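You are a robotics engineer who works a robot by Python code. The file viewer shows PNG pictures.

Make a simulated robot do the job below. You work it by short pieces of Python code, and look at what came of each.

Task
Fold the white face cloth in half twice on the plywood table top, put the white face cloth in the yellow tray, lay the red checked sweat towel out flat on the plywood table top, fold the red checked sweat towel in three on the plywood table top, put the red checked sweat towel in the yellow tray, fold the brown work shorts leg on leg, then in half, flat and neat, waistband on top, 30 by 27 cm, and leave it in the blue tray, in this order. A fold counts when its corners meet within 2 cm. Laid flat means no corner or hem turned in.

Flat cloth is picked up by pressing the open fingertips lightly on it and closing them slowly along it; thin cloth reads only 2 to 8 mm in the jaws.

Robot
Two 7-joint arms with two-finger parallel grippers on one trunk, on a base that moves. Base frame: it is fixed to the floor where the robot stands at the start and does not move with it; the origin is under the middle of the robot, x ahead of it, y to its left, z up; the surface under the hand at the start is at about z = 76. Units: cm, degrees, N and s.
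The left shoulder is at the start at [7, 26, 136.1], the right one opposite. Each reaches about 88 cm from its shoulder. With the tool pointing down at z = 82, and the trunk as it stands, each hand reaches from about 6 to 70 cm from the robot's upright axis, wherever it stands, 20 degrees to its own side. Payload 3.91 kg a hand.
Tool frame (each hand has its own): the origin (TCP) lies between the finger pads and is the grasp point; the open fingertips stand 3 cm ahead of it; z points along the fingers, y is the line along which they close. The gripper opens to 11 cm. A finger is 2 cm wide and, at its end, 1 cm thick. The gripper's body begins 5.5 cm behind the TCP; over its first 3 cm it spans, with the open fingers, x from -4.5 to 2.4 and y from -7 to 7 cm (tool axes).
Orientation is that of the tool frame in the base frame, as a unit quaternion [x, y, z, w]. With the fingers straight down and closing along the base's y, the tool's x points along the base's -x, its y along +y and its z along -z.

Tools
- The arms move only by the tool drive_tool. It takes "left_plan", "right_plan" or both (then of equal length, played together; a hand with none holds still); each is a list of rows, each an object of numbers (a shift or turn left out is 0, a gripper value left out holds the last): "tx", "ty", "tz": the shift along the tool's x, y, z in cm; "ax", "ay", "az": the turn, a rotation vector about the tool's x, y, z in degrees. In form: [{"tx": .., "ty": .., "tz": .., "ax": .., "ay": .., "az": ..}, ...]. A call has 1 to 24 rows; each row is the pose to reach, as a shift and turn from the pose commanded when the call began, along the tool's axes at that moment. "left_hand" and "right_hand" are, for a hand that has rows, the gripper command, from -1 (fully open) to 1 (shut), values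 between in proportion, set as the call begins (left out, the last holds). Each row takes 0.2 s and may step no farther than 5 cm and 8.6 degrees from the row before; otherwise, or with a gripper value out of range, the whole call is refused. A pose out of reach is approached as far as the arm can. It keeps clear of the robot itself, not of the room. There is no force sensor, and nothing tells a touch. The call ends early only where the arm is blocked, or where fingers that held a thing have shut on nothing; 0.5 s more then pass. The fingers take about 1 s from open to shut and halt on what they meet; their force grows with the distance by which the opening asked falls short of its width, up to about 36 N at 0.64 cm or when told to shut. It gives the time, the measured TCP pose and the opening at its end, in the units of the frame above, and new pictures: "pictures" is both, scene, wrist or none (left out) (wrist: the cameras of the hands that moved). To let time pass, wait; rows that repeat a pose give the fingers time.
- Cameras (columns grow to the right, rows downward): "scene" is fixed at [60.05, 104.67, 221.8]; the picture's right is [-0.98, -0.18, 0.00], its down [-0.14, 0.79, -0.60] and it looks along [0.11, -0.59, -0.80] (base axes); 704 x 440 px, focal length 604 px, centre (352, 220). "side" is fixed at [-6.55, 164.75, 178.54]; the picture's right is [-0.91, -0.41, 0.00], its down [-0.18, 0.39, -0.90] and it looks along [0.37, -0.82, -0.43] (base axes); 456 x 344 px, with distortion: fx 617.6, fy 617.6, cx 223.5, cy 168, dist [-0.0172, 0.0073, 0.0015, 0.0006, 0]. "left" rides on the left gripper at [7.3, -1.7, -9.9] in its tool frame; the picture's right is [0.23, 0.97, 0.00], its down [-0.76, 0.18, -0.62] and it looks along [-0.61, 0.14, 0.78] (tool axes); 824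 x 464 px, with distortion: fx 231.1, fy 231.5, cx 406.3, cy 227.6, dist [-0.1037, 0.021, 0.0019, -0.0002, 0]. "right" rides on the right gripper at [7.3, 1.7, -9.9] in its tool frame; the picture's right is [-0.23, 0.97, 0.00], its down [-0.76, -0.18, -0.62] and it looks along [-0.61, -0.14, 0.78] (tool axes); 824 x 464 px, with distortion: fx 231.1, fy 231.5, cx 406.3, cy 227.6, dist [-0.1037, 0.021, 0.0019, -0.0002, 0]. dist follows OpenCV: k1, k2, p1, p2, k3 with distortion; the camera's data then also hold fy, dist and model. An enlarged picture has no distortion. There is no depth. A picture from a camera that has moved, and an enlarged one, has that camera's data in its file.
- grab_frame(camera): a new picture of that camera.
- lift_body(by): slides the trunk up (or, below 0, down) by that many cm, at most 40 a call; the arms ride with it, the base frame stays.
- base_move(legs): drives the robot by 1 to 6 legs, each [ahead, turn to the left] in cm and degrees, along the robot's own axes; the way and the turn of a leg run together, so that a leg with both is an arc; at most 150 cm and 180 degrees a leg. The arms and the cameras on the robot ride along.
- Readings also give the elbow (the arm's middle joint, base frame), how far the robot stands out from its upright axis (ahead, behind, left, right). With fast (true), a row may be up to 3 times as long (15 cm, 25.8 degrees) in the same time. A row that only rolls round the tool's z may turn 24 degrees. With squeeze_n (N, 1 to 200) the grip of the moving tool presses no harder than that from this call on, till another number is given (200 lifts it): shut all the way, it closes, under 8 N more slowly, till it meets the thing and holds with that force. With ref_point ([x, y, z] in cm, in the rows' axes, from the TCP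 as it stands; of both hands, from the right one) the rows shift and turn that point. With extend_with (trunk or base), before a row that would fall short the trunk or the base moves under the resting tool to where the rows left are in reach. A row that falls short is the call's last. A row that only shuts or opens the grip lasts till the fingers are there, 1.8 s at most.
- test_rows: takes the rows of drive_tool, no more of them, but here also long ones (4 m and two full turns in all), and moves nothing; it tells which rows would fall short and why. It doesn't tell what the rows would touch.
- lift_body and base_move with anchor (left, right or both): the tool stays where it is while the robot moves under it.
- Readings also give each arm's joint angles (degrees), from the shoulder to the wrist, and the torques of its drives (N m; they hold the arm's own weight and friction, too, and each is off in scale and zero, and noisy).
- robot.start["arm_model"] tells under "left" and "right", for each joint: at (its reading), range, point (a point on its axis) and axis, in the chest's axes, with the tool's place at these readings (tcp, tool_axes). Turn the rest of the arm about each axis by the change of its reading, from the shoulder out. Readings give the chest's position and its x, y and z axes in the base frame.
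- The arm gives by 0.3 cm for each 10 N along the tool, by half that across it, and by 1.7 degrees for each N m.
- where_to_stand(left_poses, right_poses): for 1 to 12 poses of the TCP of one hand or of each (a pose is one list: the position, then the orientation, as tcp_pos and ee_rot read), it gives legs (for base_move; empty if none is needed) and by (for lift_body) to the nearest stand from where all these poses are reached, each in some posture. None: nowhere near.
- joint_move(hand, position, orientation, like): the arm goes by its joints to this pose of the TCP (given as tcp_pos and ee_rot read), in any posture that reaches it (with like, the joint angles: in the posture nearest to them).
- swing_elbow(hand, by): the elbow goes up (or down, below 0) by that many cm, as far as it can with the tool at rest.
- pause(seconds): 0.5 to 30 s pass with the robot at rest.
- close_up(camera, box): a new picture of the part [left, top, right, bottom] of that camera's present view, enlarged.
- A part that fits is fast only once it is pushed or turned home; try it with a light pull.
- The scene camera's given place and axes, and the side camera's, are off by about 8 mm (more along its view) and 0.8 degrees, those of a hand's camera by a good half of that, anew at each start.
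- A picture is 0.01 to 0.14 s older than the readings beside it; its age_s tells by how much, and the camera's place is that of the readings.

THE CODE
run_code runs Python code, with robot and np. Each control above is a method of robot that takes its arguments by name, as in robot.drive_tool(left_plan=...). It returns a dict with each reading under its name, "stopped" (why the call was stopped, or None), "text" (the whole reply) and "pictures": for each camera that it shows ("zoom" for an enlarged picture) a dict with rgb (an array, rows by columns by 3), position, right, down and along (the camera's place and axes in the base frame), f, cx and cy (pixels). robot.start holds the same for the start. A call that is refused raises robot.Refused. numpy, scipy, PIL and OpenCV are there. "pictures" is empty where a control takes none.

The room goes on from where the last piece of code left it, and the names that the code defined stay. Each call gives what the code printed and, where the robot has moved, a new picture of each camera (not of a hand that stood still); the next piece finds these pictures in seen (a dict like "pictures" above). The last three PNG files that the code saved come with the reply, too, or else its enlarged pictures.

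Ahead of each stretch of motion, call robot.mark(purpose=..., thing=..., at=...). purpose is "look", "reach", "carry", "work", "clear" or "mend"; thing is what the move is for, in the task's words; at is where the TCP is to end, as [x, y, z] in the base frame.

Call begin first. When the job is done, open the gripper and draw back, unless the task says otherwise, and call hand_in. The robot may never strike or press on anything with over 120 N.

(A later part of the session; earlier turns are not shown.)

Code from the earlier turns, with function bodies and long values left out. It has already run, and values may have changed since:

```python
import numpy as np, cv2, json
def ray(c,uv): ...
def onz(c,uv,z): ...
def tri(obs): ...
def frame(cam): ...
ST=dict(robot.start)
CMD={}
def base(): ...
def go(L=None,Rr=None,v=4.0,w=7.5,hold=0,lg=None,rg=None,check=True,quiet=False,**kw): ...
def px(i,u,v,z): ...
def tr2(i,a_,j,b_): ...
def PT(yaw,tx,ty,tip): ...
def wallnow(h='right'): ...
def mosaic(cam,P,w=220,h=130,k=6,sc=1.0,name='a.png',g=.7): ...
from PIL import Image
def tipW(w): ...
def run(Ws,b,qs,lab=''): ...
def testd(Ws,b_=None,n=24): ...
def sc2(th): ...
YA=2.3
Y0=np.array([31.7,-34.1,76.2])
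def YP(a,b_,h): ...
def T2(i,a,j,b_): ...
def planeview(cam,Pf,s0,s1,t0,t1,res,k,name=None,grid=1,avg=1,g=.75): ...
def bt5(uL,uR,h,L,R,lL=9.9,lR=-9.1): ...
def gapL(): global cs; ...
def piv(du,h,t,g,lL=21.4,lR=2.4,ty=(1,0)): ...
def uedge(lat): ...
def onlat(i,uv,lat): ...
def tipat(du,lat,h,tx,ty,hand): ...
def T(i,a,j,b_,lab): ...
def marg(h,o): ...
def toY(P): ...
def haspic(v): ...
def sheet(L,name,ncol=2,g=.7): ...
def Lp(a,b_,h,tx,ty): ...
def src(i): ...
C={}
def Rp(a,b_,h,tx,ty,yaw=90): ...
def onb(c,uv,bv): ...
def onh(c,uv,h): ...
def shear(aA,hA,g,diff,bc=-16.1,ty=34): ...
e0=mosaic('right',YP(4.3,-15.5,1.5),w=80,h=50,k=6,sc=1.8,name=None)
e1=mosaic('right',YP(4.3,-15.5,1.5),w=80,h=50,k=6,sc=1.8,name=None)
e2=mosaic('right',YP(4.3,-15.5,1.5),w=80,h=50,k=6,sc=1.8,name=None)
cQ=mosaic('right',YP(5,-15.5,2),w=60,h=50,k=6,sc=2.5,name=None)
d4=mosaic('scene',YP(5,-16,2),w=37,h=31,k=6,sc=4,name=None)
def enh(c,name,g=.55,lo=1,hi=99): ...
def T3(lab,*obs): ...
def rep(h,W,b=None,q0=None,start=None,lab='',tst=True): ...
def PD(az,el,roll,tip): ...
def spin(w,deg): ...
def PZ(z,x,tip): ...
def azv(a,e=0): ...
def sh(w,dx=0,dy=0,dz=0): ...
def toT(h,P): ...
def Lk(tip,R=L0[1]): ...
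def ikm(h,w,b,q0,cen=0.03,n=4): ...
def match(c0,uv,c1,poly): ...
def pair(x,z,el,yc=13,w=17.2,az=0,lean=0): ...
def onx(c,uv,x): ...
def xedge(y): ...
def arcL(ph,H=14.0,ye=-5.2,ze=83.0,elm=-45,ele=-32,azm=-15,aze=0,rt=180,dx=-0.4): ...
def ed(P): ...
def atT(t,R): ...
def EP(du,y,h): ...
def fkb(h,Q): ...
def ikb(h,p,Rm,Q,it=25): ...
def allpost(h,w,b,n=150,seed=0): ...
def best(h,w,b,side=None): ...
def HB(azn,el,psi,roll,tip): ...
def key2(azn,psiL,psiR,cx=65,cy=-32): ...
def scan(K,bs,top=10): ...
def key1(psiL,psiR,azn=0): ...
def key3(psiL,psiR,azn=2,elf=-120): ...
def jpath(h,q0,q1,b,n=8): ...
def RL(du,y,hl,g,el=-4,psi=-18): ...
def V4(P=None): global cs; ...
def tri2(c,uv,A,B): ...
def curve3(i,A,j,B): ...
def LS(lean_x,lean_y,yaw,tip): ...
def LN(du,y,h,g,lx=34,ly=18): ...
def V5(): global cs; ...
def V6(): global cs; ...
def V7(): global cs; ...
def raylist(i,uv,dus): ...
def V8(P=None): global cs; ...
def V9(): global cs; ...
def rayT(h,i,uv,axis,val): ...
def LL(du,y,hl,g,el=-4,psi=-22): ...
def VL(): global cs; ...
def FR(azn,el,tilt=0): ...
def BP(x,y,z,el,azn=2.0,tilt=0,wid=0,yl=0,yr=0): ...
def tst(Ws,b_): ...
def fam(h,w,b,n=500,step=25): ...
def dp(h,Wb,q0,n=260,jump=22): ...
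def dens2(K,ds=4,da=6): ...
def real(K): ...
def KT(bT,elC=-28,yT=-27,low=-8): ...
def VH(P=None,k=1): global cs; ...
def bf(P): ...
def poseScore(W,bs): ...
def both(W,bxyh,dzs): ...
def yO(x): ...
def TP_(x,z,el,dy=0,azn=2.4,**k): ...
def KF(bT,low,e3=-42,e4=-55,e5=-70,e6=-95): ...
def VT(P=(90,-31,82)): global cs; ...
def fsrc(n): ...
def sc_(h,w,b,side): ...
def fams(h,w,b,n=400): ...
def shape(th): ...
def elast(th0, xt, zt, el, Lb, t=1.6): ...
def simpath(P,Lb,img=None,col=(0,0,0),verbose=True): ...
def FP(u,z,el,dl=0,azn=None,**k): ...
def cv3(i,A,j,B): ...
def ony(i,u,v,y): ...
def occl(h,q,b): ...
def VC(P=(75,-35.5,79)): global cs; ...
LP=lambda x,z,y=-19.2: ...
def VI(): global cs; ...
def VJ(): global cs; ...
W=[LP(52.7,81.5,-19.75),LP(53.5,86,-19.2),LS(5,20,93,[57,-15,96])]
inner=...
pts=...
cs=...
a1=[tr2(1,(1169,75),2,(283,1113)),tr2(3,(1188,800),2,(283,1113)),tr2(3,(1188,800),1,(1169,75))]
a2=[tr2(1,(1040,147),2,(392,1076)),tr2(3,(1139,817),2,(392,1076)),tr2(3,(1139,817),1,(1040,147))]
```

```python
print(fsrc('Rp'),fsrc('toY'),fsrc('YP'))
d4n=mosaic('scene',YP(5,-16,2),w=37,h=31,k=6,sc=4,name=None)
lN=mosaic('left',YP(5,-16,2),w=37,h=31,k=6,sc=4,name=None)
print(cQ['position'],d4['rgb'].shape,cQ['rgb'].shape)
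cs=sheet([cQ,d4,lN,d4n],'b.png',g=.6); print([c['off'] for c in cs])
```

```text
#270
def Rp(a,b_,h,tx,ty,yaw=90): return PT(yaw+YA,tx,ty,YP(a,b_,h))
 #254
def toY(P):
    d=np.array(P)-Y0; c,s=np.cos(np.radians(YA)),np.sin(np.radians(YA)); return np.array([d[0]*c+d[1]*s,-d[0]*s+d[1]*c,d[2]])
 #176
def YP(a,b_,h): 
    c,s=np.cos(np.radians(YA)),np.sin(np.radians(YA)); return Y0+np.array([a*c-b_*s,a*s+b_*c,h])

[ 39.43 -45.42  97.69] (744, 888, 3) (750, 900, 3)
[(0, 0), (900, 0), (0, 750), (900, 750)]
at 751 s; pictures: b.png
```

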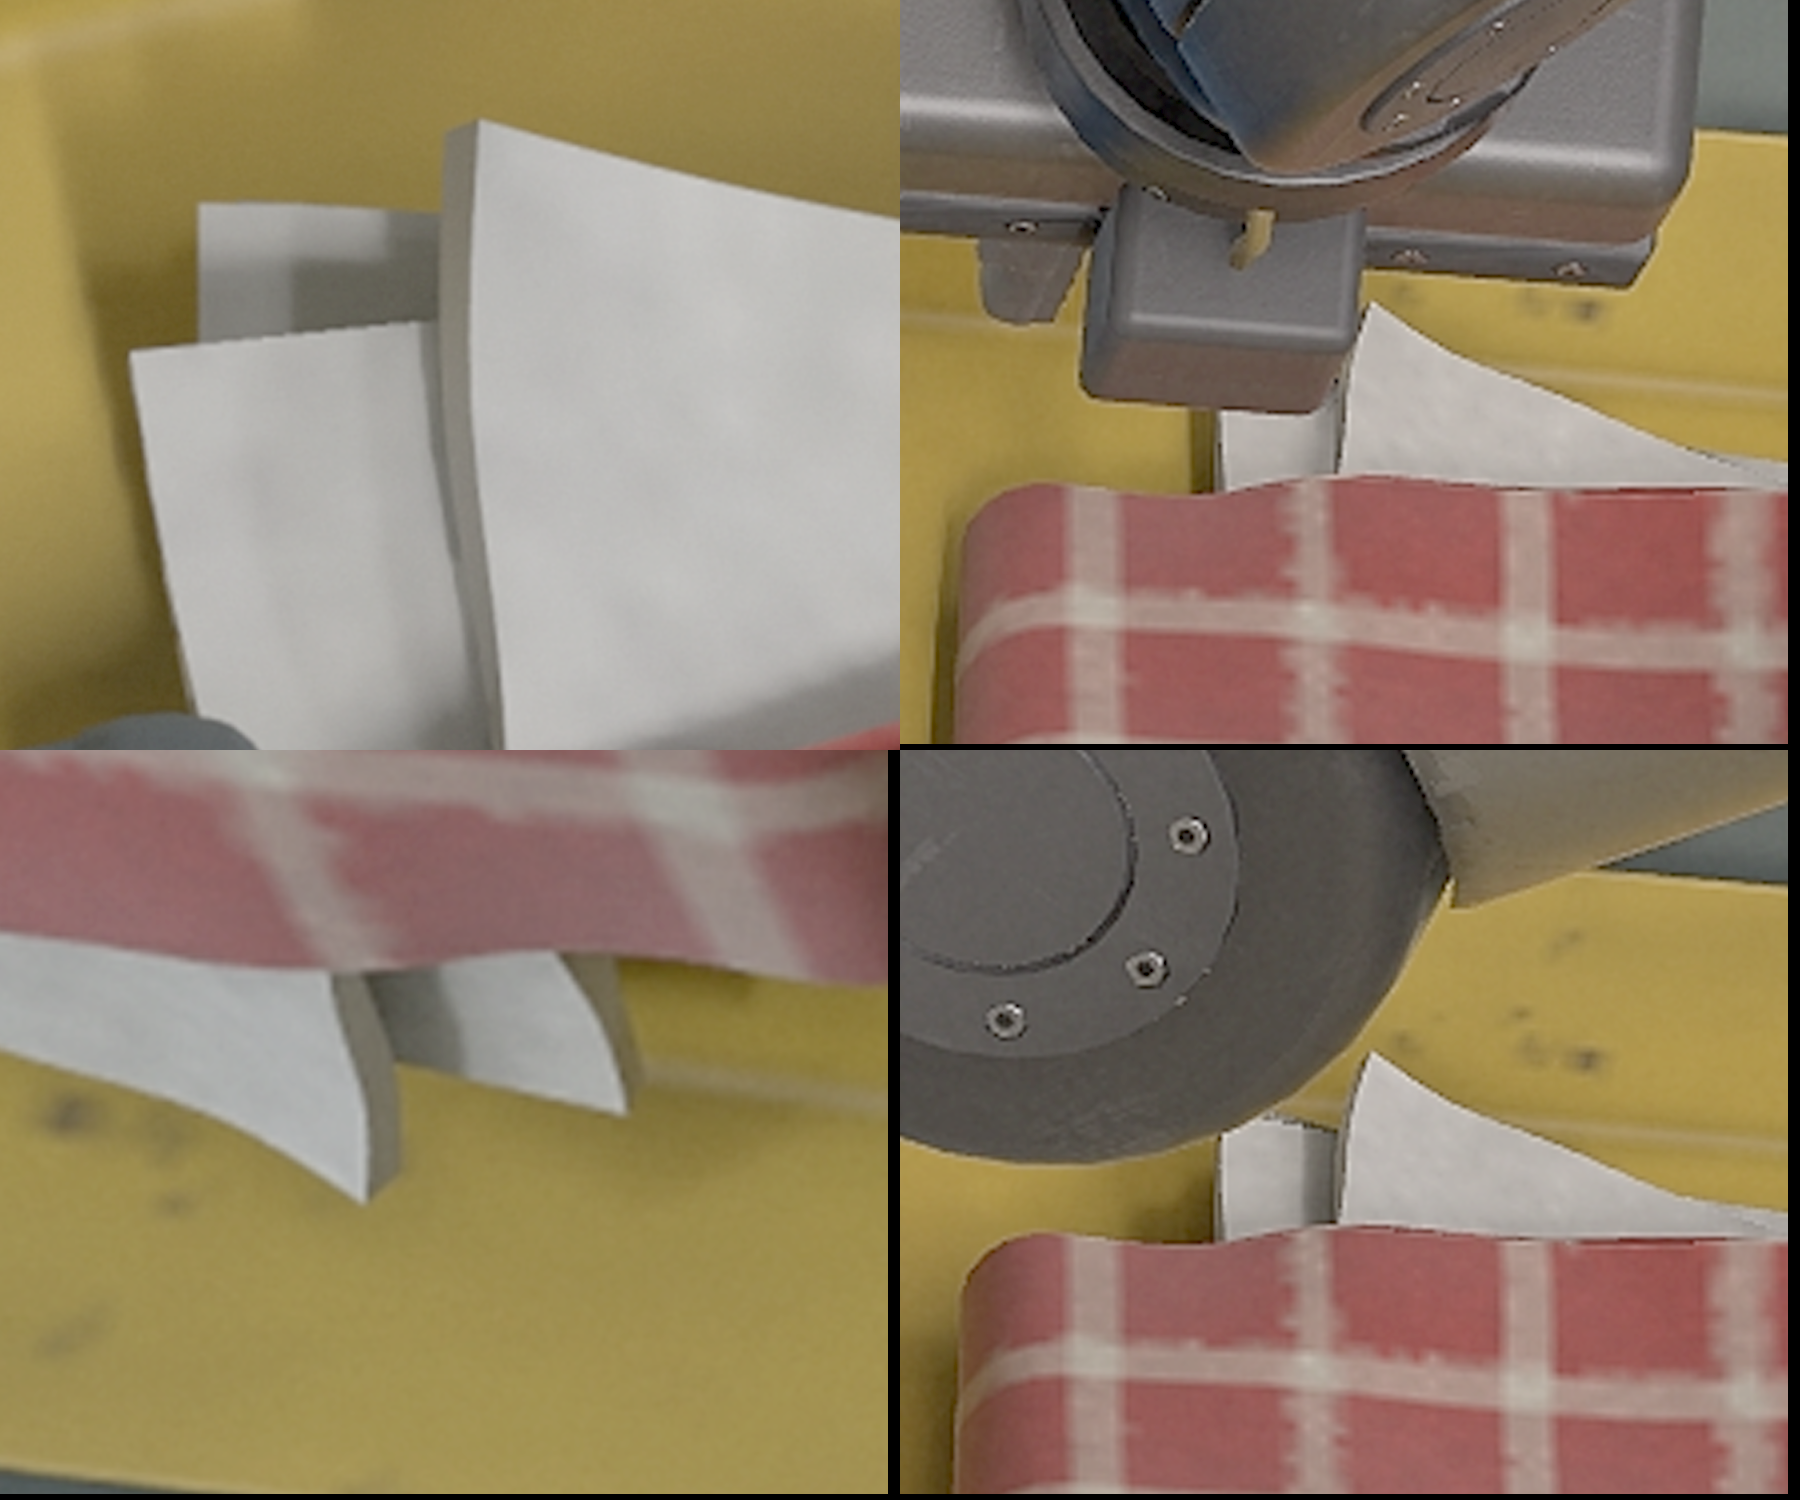

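```python
def trn(L): 
    P,e=tri([(cs[i],(u-cs[i]['off'][0],v-cs[i]['off'][1])) for i,u,v in L]); return P,np.round(e,2)
T1=trn([(0,481,120),(2,368,1203),(3,1373,1051)]); T1b=trn([(0,445,133),(2,402,1168)]); T1a=trn([(0,481,120),(2,368,1203)])
S1=trn([(0,130,352),(2,627,1115),(3,1222,1133)]); S1a=trn([(0,130,352),(2,627,1115)])
for n_,t in(('top',T1),('top2',T1a),('top under',T1b),('second',S1),('second2',S1a)): print(n_,t[0].round(2),toY(t[0]).round(2),t[1])
print('top faces',(T1[0]-S1[0]).round(2),np.linalg.norm((T1[0]-S1[0])[:2]).round(2),(T1a[0]-S1a[0]).round(2))
nt=T1b[0]-T1a[0]; print('thickness vec',nt.round(2),np.linalg.norm(nt))
# second corner's under-face point: along left-camera ray through (645,1082), at thickness distance, below
c=cs[2]; d=ray(c,(645,1082-750)); o=c['position']; ts=np.linspace(30,60,3001); Q=o+ts[:,None]*d/np.linalg.norm(d); dist=np.linalg.norm(Q-S1a[0],axis=1); print('min',dist.min().round(2))
k=np.argmin(dist); kk=k+np.argmin(np.abs(dist[k:k+200]-np.linalg.norm(nt))); print((Q[k]-S1a[0]).round(2),(Q[kk]-S1a[0]).round(2))
for q in(Q[k],Q[kk]):
    dd=(T1a[0]+T1b[0])/2-(S1a[0]+q)/2; print('mid',dd.round(2),np.linalg.norm(dd[:2]).round(2),np.linalg.norm(dd).round(2))
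for h in(0.45,1.0): print('low corner',h,onz(cQ,(198,203),76.2+h).round(2))
```

```text
top [ 37.01 -50.42  78.93] [  4.65 -16.52   2.73] [0.06 0.21 0.16]
top2 [ 36.94 -50.43  78.81] [  4.58 -16.53   2.61] [0.12 0.12]
top under [ 37.06 -50.51  78.37] [  4.7  -16.62   2.17] [0.13 0.13]
second [ 38.89 -49.82  77.87] [  6.55 -16.     1.67] [0.11 0.18 0.12]
second2 [ 38.84 -49.84  77.92] [  6.5  -16.01   1.72] [0.13 0.13]
top faces [-1.88 -0.6   1.06] 1.97 [-1.9  -0.59  0.89]
thickness vec [ 0.13 -0.09 -0.44] 0.46429987917722537
min 0.34
[-0.03  0.18 -0.28] [-0.13 -0.08 -0.44]
mid [-1.82 -0.72  0.81] 1.96 2.12
mid [-1.78 -0.59  0.89] 1.87 2.07
low corner 0.45 [ 38.42 -50.91  76.65]
low corner 1.0 [ 38.45 -50.77  77.2 ]
at 751 s; pictures: none, as the robot has not moved
```

```python
L_=[globals().get(n) for n in('cP','e0','e1','e2')]
print([(x['rgb'].shape,toY(x['position']).round(1)) if isinstance(x,dict) and 'rgb' in x else None for x in L_])
cs=sheet([x for x in L_ if isinstance(x,dict) and 'rgb' in x],'b.png',g=.55)
print(Y0,YA)
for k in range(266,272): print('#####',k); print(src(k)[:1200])
```

```text
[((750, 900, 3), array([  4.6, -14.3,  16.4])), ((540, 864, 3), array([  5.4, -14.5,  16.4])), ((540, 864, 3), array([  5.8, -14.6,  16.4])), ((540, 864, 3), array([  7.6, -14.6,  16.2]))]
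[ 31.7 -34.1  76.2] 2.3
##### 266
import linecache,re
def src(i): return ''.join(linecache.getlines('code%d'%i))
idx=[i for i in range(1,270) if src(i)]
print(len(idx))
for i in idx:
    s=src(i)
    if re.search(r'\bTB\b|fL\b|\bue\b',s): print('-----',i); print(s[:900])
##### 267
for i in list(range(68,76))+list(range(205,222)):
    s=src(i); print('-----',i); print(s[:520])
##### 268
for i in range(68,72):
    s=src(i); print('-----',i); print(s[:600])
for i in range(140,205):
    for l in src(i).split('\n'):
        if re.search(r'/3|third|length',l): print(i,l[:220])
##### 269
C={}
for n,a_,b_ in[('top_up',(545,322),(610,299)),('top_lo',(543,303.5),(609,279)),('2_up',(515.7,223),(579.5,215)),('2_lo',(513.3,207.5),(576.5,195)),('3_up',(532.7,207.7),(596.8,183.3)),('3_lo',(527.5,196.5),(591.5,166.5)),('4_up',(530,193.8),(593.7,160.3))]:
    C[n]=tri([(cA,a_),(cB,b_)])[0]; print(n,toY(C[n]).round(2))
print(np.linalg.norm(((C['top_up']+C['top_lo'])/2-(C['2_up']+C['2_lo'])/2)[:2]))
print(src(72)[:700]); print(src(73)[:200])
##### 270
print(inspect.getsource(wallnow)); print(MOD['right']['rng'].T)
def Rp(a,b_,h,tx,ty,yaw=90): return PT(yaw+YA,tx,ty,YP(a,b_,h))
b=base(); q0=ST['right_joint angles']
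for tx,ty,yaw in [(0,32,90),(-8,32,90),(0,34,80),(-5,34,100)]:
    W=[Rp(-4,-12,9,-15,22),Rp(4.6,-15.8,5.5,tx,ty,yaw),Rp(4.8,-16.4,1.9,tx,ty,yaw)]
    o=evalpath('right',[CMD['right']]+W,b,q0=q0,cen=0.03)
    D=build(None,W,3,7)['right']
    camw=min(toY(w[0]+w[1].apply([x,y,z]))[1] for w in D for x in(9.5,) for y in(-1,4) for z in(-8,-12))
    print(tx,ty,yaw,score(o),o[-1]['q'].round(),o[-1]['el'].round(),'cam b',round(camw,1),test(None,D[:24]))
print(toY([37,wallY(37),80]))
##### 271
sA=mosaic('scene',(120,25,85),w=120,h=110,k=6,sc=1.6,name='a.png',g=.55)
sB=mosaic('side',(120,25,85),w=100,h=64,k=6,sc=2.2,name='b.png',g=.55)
at 751 s; pictures: b.png
```

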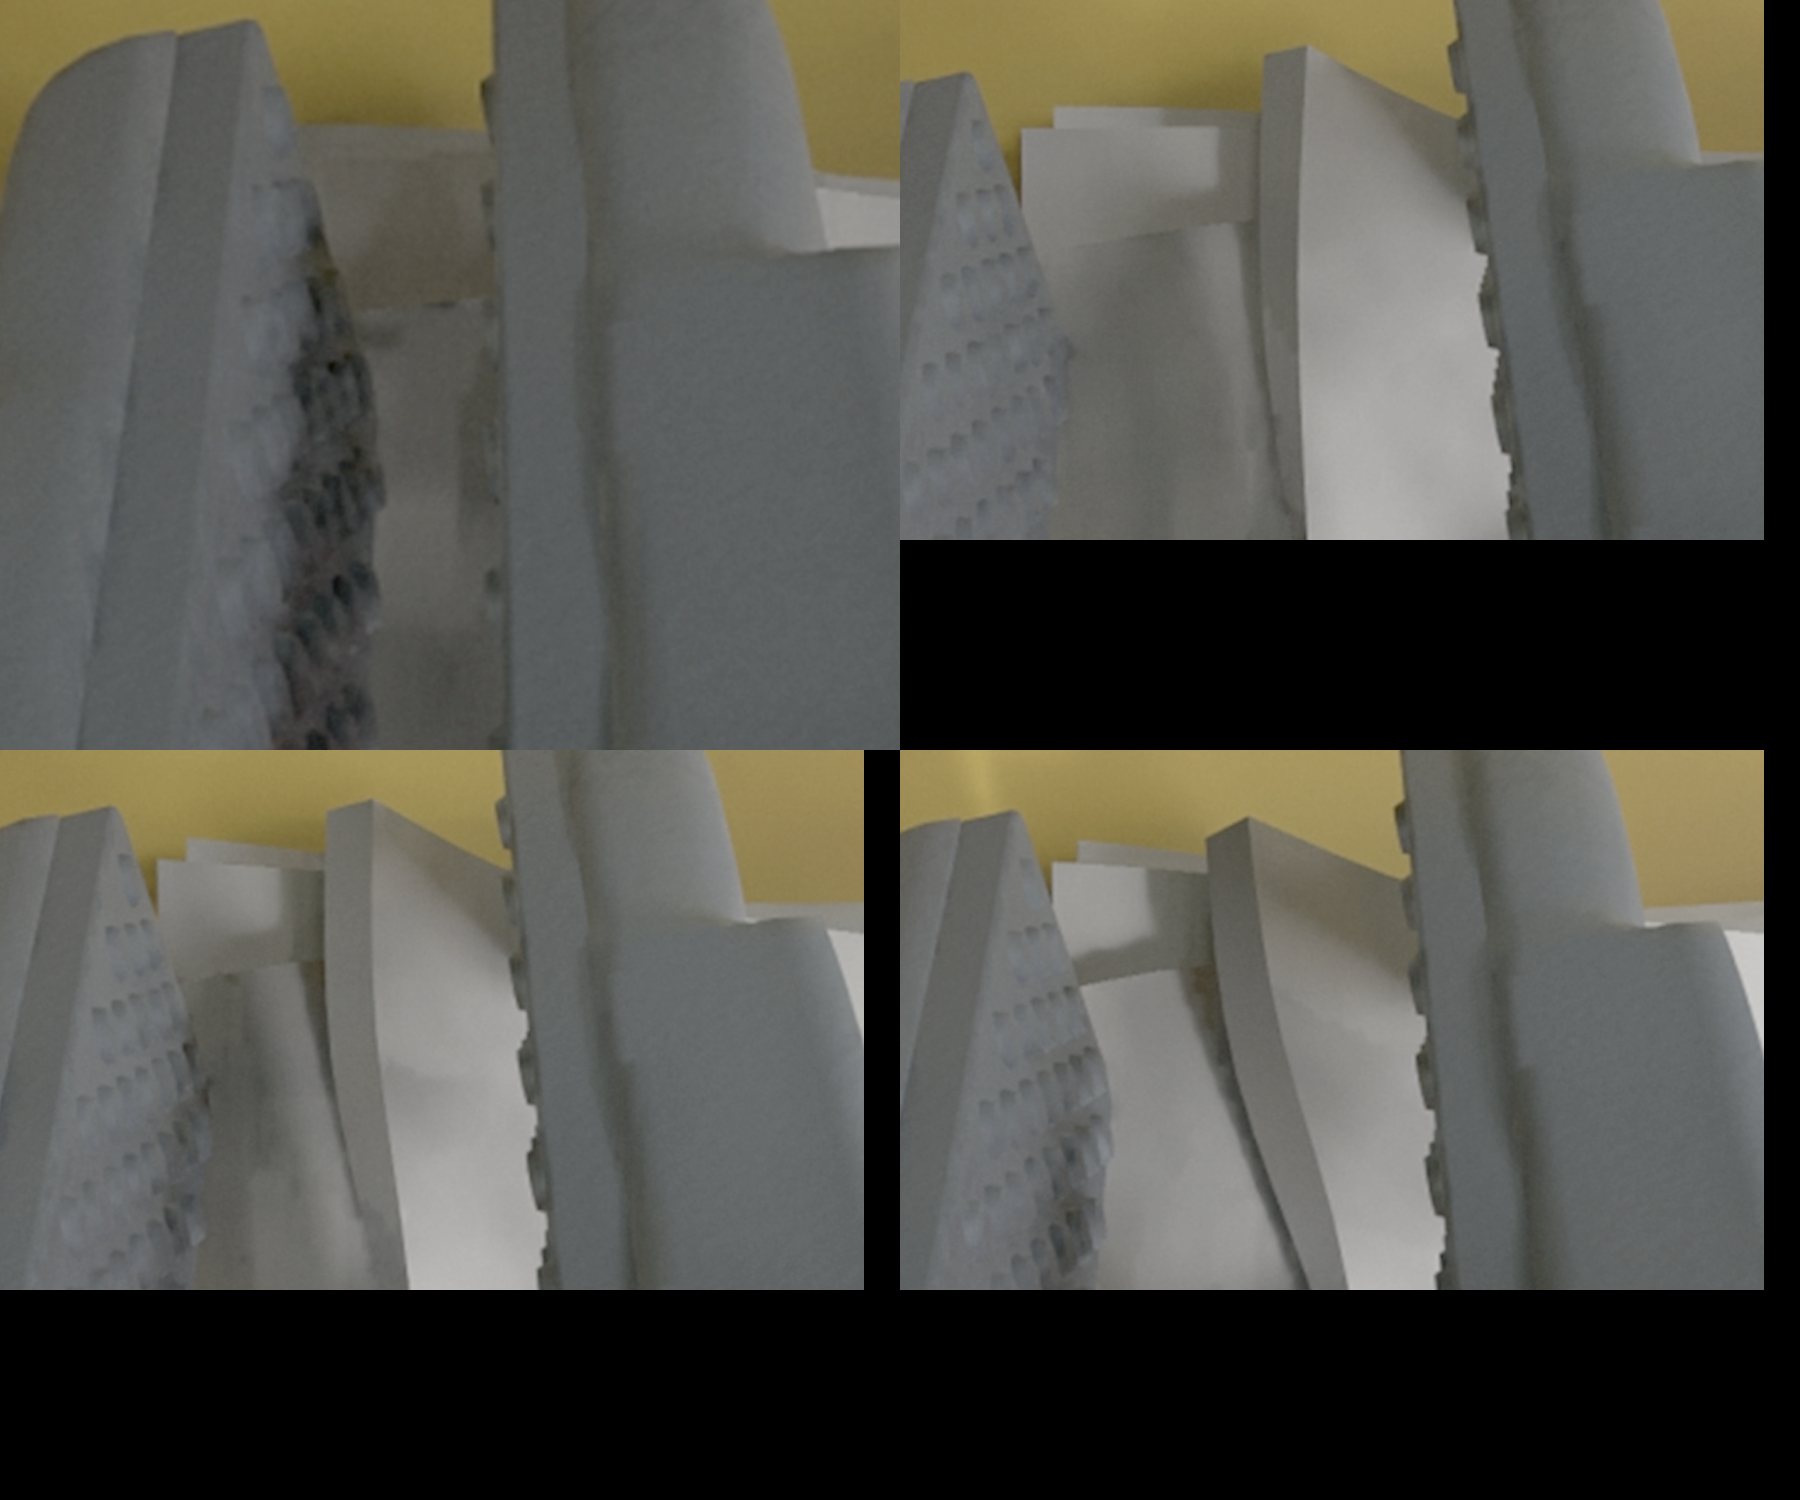

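```python
try:
    for n_ in C: print(n_,toY(C[n_]).round(2))
except Exception as e: print('C',e)
oh=lambda c,uv,h: toY(onz(c,uv,76.2+h)).round(2)
for nm,c,top,edge,third,fourth in(('e0',e0,(408,47),(405,520),(121,128),(154,106)),('e1',e1,(373,50),(405,520),(158,110),(187,89)),('e2',e2,(348,68),(443,520),(153,113),(178,91))):
    print(nm,'top',oh(c,top,2.5),'edge',oh(c,edge,1.8),'third',oh(c,third,.95),'fourth',oh(c,fourth,.5))
print('final top',oh(cQ,(481,120),2.62),'edge',oh(cQ,(503,740),1.85),'third',oh(cQ,(198,203),.95))
print('towel edge',[toY(tr2(0,a_,1,b_)[0]).round(1) for a_,b_ in []])
cs=[mosaic('scene',YP(0,-14,2),w=70,h=40,k=6,sc=2.1,name=None),mosaic('left',YP(0,-14,2),w=110,h=60,k=6,sc=1.33,name=None),mosaic('side',YP(0,-14,2),w=70,h=40,k=6,sc=2.1,name=None)]
sheet(cs,'b.png',g=.6); print([c['off'] for c in cs])
```

```text
top_up [  6.76 -16.5    2.82]
top_lo [  6.92 -16.59   2.49]
2_up [  8.71 -16.08   2.19]
2_lo [  8.73 -16.18   1.77]
3_up [  8.25 -16.74   1.29]
3_lo [  8.16 -16.82   0.82]
4_up [  8.04 -16.95   0.61]
e0 top [  4.21 -16.64   2.5 ] edge [  4.83 -14.11   1.8 ] third [  5.89 -16.83   0.95] fourth [  5.67 -16.98   0.5 ]
e1 top [  4.41 -16.68   2.5 ] edge [  4.85 -14.12   1.8 ] third [  5.62 -16.89   0.95] fourth [  5.41 -17.04   0.5 ]
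e2 top [  4.65 -16.63   2.5 ] edge [  4.73 -14.06   1.8 ] third [  5.57 -16.91   0.95] fourth [  5.32 -17.07   0.5 ]
final top [  4.69 -16.57   2.62] edge [  5.06 -13.59   1.85] third [  6.07 -16.94   0.95]
towel edge []
[(0, 0), (882, 0), (0, 504)]
at 751 s; pictures: b.png
```

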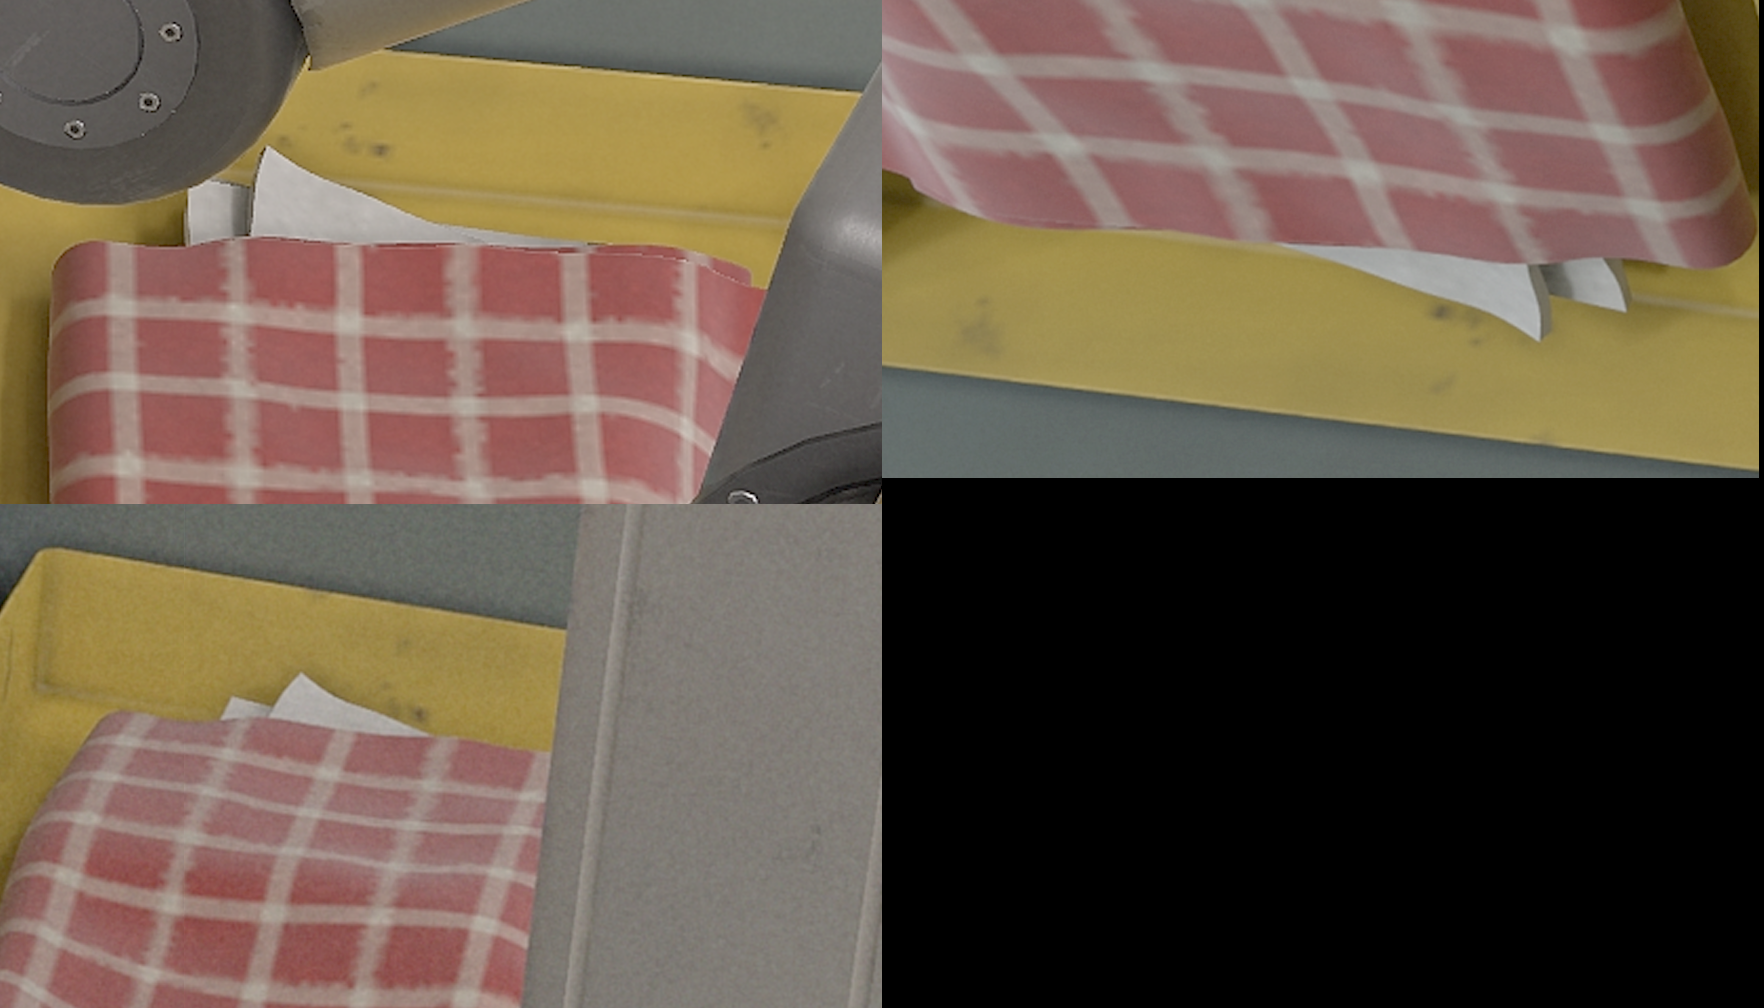

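```python
b=base(); qs=[np.array(ST['left_joint angles']),np.array(ST['right_joint angles'])]; cur=(CMD['left'],CMD['right'])
for L1,R1 in [((LS(25,20,93,[68,2,104])),PT(3,-32,6,[74,-28,102])),((LS(35,20,100,[72,8,106])),PT(3,-35,6,[74,-26,103])),((LS(30,10,120,[72,10,104])),PT(0,-40,5,[76,-24,104]))]:
    Wm=(atT(tipW(cur[0])+[3,4,3],cur[0][1]),PT(3,-16,2,[74,-35,94]))
    q1=run([cur,Wm,(L1,R1)],b,qs); print(testd([Wm,(L1,R1)])[:200],[occl(h,q,b) for h,q in zip(('left','right'),q1)][0])
```

```text
l (0.0, 7, 41, 18) [  99   15 -117  133  -71  -40  137] el [ 74.  23. 140.] rack 44.6
 r (0.0, 15, 15, 12) [ 31   3 -31 101  52 -99 -42] el [ 38. -27. 105.] rack 
every row is in reach [array([11., 15., 26., 21.,  9.]), array([2., 7., 4., 4., 2.])]
 l (0.0, 4, 41, 18) [ 106   16 -128  140  -73  -50  149] el [ 73.  25. 144.] rack 44.0
 r (0.0, 15, 15, 12) [ 31   4 -35 105  51 -98 -37] el [ 38. -27. 105.] rack 
every row is in reach [array([15., 16., 27., 21., 14.]), array([2., 3., 5., 4., 1.])]
 l (0.0, 7, 41, 18) [ 104   17 -127  136  -74  -40  165] el [ 74.  25. 143.] rack 43.4
 r (0.0, 16, 15, 11) [ 30  -1 -33 104  53 -92 -39] el [ 38. -24. 104.] rack 
every row is in reach [array([14., 14., 27., 21., 14.]), array([2., 4., 5., 5., 2.])]
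at 751 s; pictures: scene, side
```

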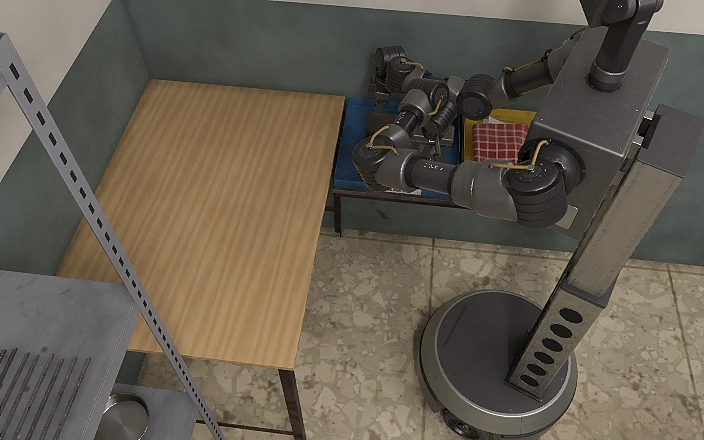

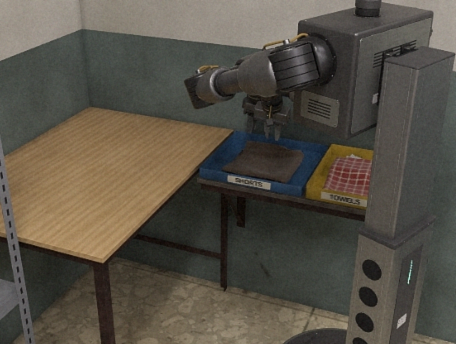

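```python
P=np.array([78,-44,78.])
cs=[mosaic('scene',P,w=24,h=24,k=6,sc=4.5,name=None),mosaic('right',P+[-4,-1,0],w=110,h=110,k=6,sc=1,name=None),mosaic('side',P,w=24,h=24,k=6,sc=4.5,name=None)]
for c in cs: c['rgb']=enh(c,None,g=.45)
sheet(cs,'b.png',ncol=3,g=.7); print([c['off'] for c in cs],[c['position'].round() for c in cs])
for L1 in [LS(8,24,93,[68,-4,100]),LS(15,25,93,[72,0,100])]:
    R1=PT(3,-30,6,[74,-30,101]); Wm=(atT(tipW(cur[0])+[3,3,2],cur[0][1]),PT(3,-16,2,[74,-35,94]))
    q1=run([cur,Wm,(L1,R1)],b,qs); print(testd([Wm,(L1,R1)])[:200])
```

```text
[(0, 0), (660, 0), (1320, 0)] [array([ 60., 106., 223.]), array([ 65., -36.,  99.]), array([ -7., 165., 178.])]
 l (0.0, 7, 41, 18) [ 82  24 -98 116 -62 -27 107] el [ 74.  29. 130.] rack 40.7
 r (0.0, 15, 15, 12) [ 32   3 -28  98  53 -99 -47] el [ 38. -27. 105.] rack 
every row is in reach
 l (0.0, 7, 41, 18) [  82   31 -100  118  -59  -32   99] el [ 74.  34. 131.] rack 38.3
 r (0.0, 15, 15, 12) [ 32   3 -28  98  53 -99 -47] el [ 38. -27. 105.] rack 
every row is in reach
at 751 s; pictures: scene, side, b.png
```

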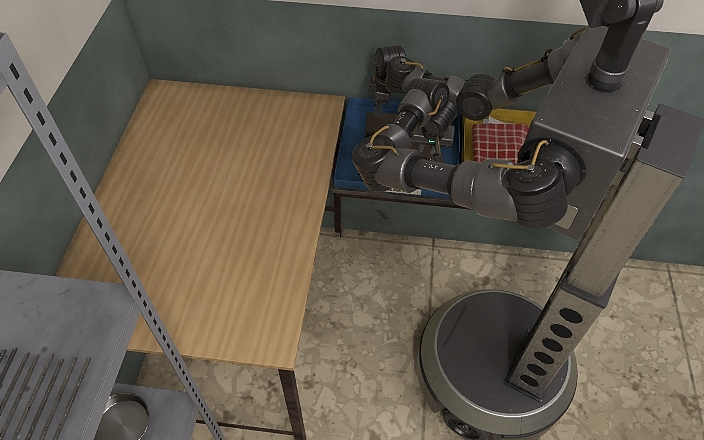

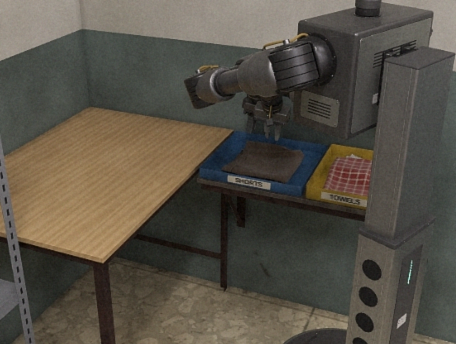

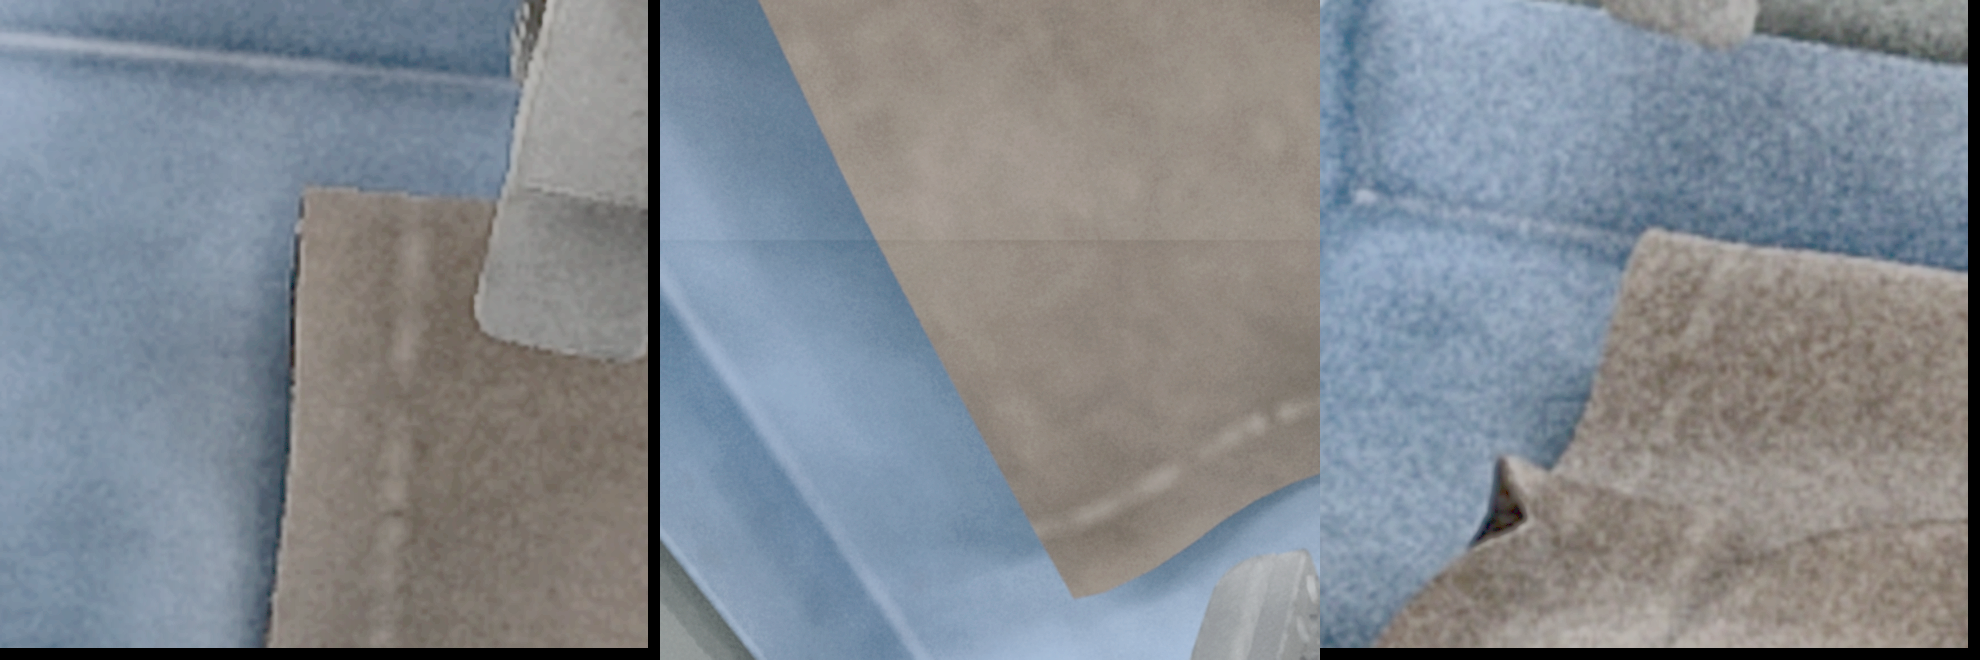

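```python
L1=LS(8,24,93,[68,-4,100]); R1=PT(3,-30,6,[74,-30,101]); Wm=(atT(tipW(cur[0])+[3,3,2],cur[0][1]),PT(3,-16,2,[74,-35,94]))
robot.mark(purpose='clear',thing='brown work shorts',at=[float(x) for x in R1[0]])
go([Wm[0],L1],[Wm[1],R1],v=3,w=6,lg=11,rg=11,squeeze_n=200)
print(wallnow())
cs=[mosaic('side',np.array([52,-31,79.]),w=210,h=110,k=6,sc=1.1,name=None),mosaic('right',np.array([66,-31,79.]),w=520,h=300,k=2,sc=1.3,name=None)]
for c in cs: c['rgb']=enh(c,None,g=.7)
sheet(cs,'b.png',ncol=1,g=.85);
```

```text
l tip [68.1  -4.06 99.98] err [ 0.12 -0.07 -0.02] [0.1 0.5 0.1] gap 11.0 q [ 79  24 -94 115 -65 -27 106] el [74.0, 29.4, 129.0]
r tip [ 73.98 -29.89 100.88] err [-0.01  0.09 -0.11] [0.4 0.1 0.1] gap 10.94 q [  34    4  -33   96   66 -101  -56] el [39.3, -27.6, 106.0]
t 754.1 base (20.8, 8.5, -21.1, -0.3) stopped None
23.3
at 754 s; pictures: scene, right, left, side, b.png
```

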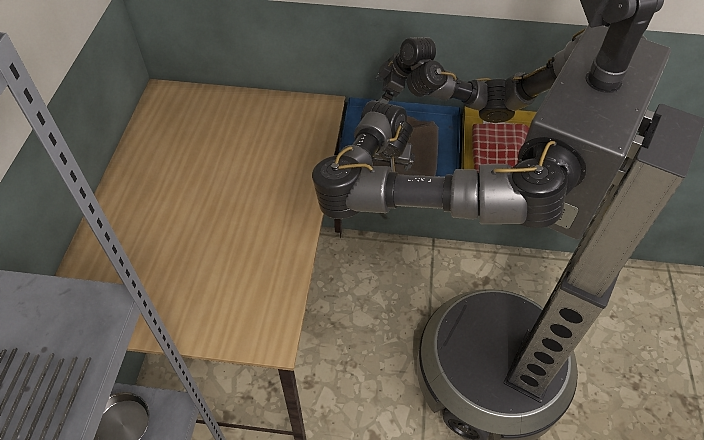

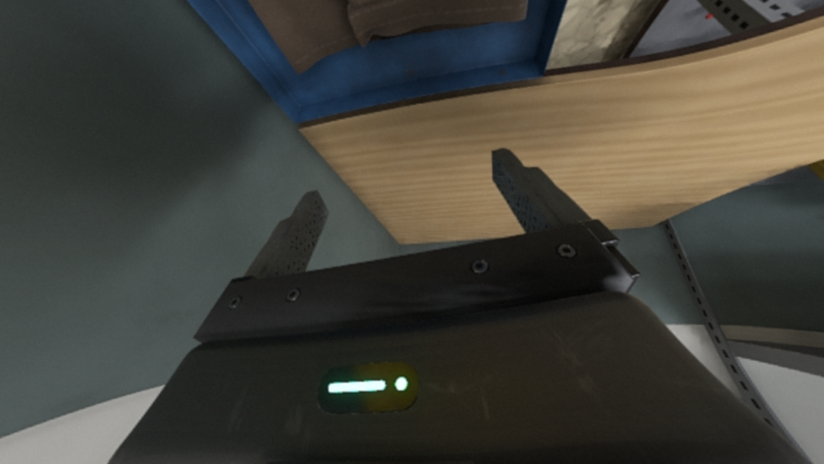

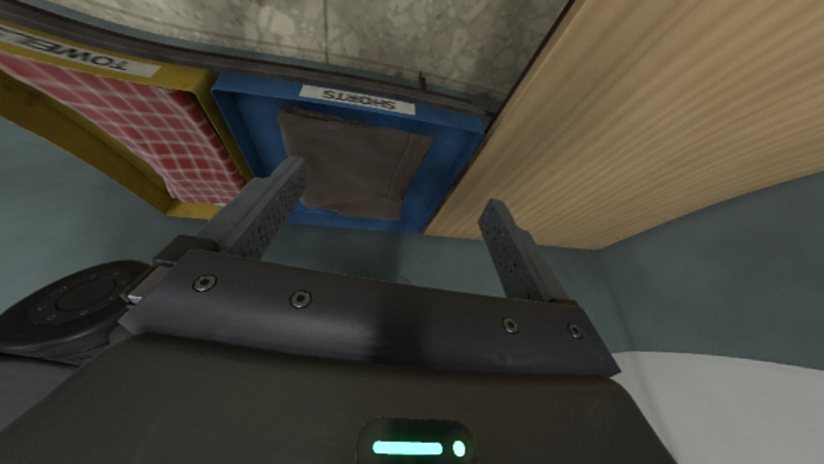

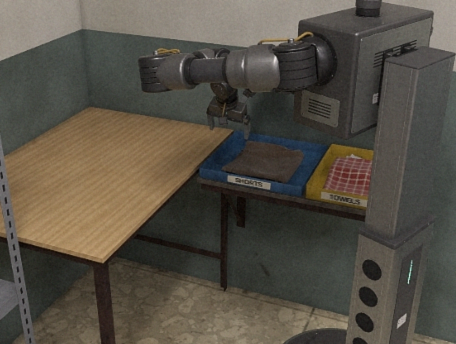

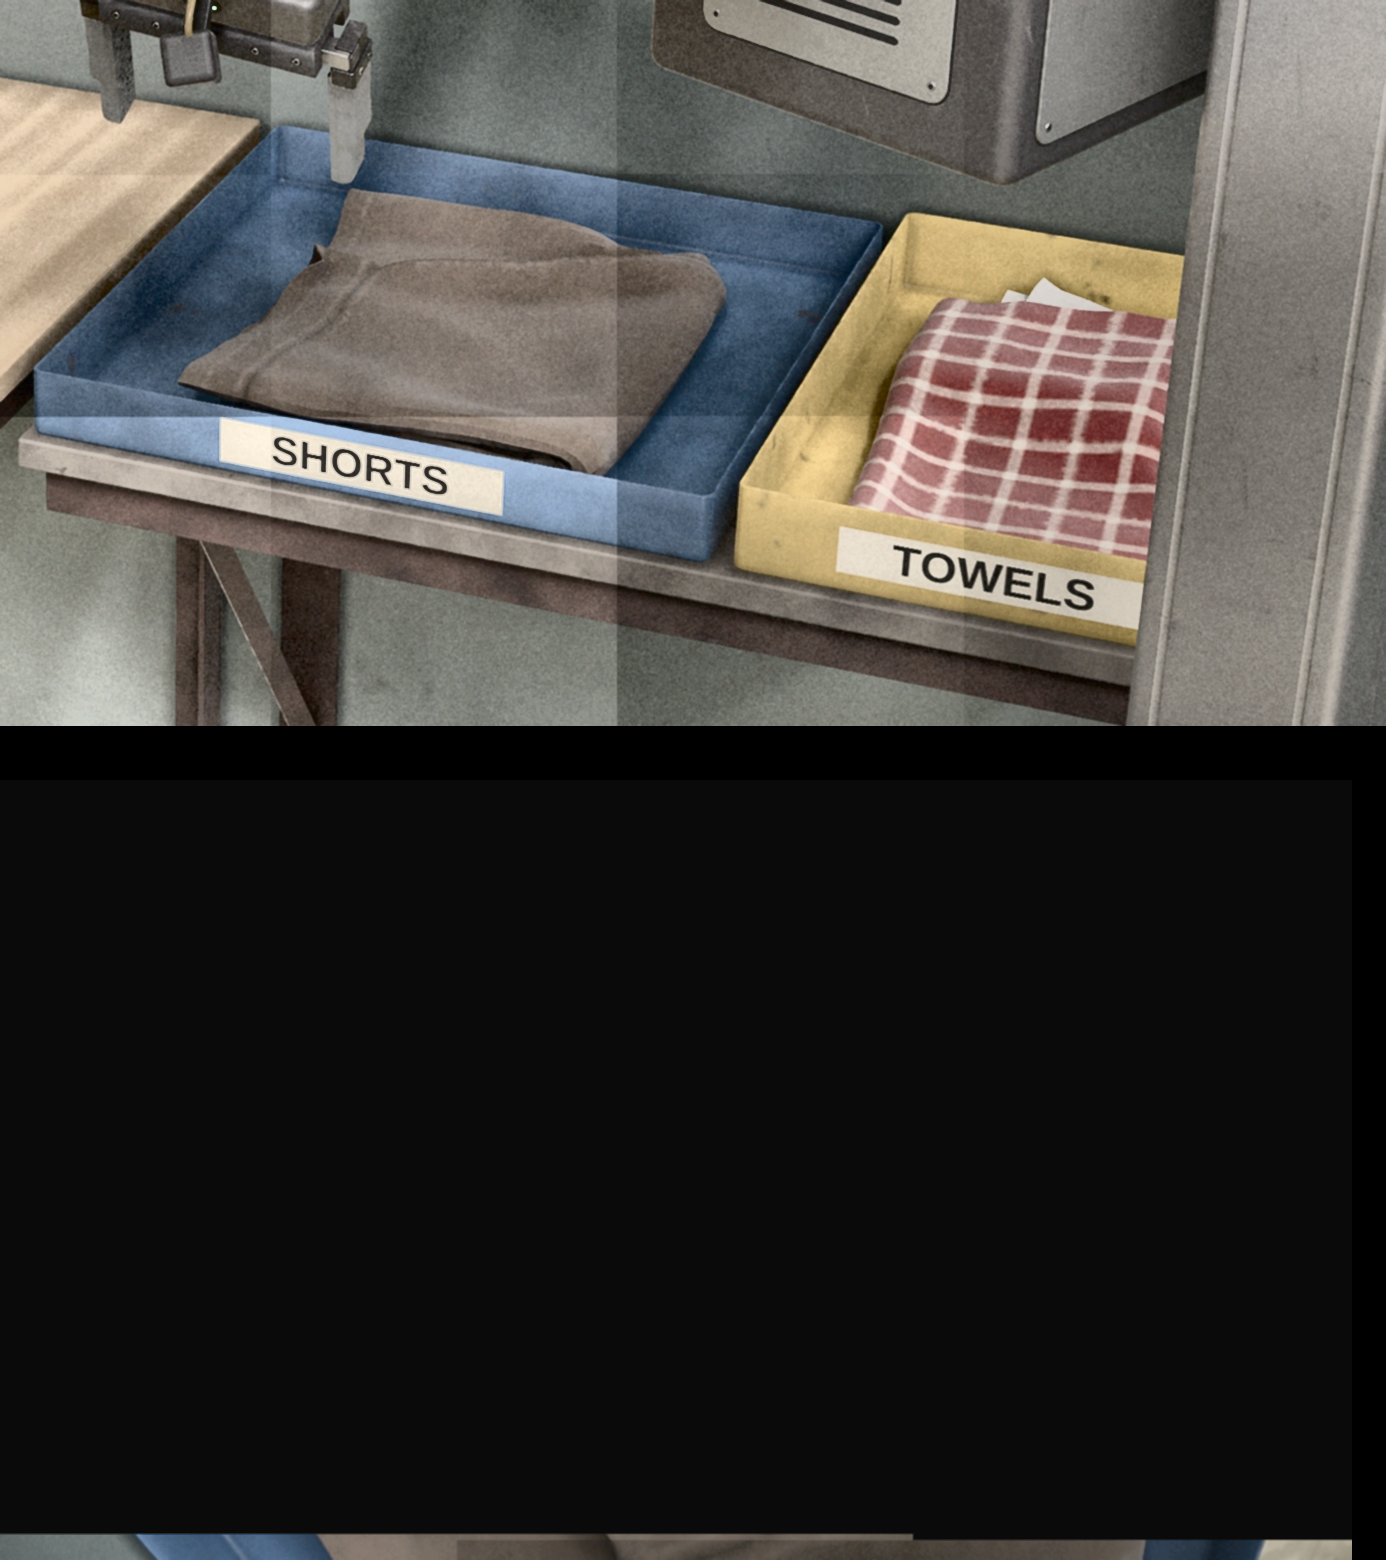

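```python
s0=robot.start['pictures']; n1=frame('scene'); n2=frame('side')
top=np.hstack([s0['scene']['rgb'],n1['rgb']]); bot=np.zeros((344,top.shape[1],3),np.uint8); bot[:,:456]=s0['side']['rgb']; bot[:,704:704+456]=n2['rgb']
Image.fromarray(np.vstack([top,bot]).astype(np.uint8)).save('b.png')
```

```text
at 754 s; pictures: b.png
```

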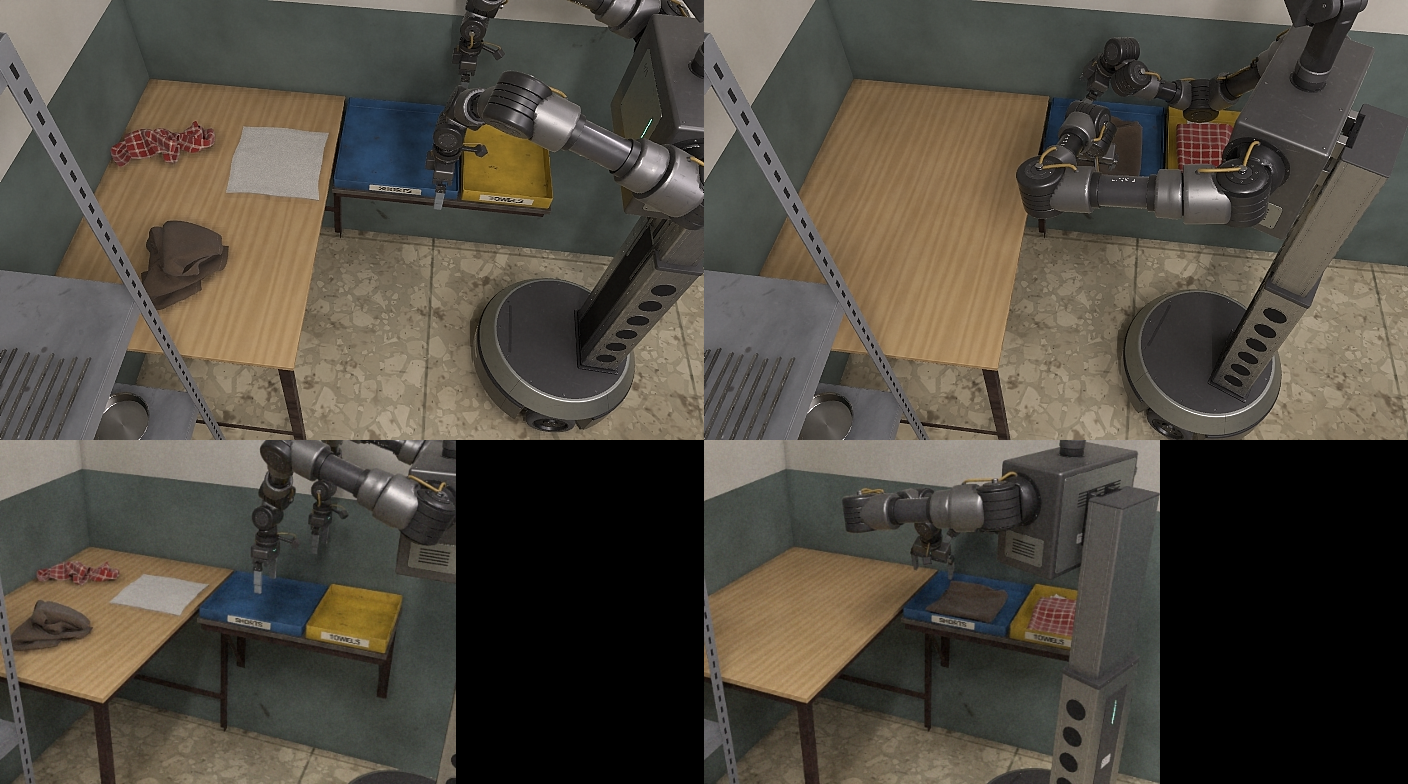

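Request:
hand_in()

```text
Handed in.
```

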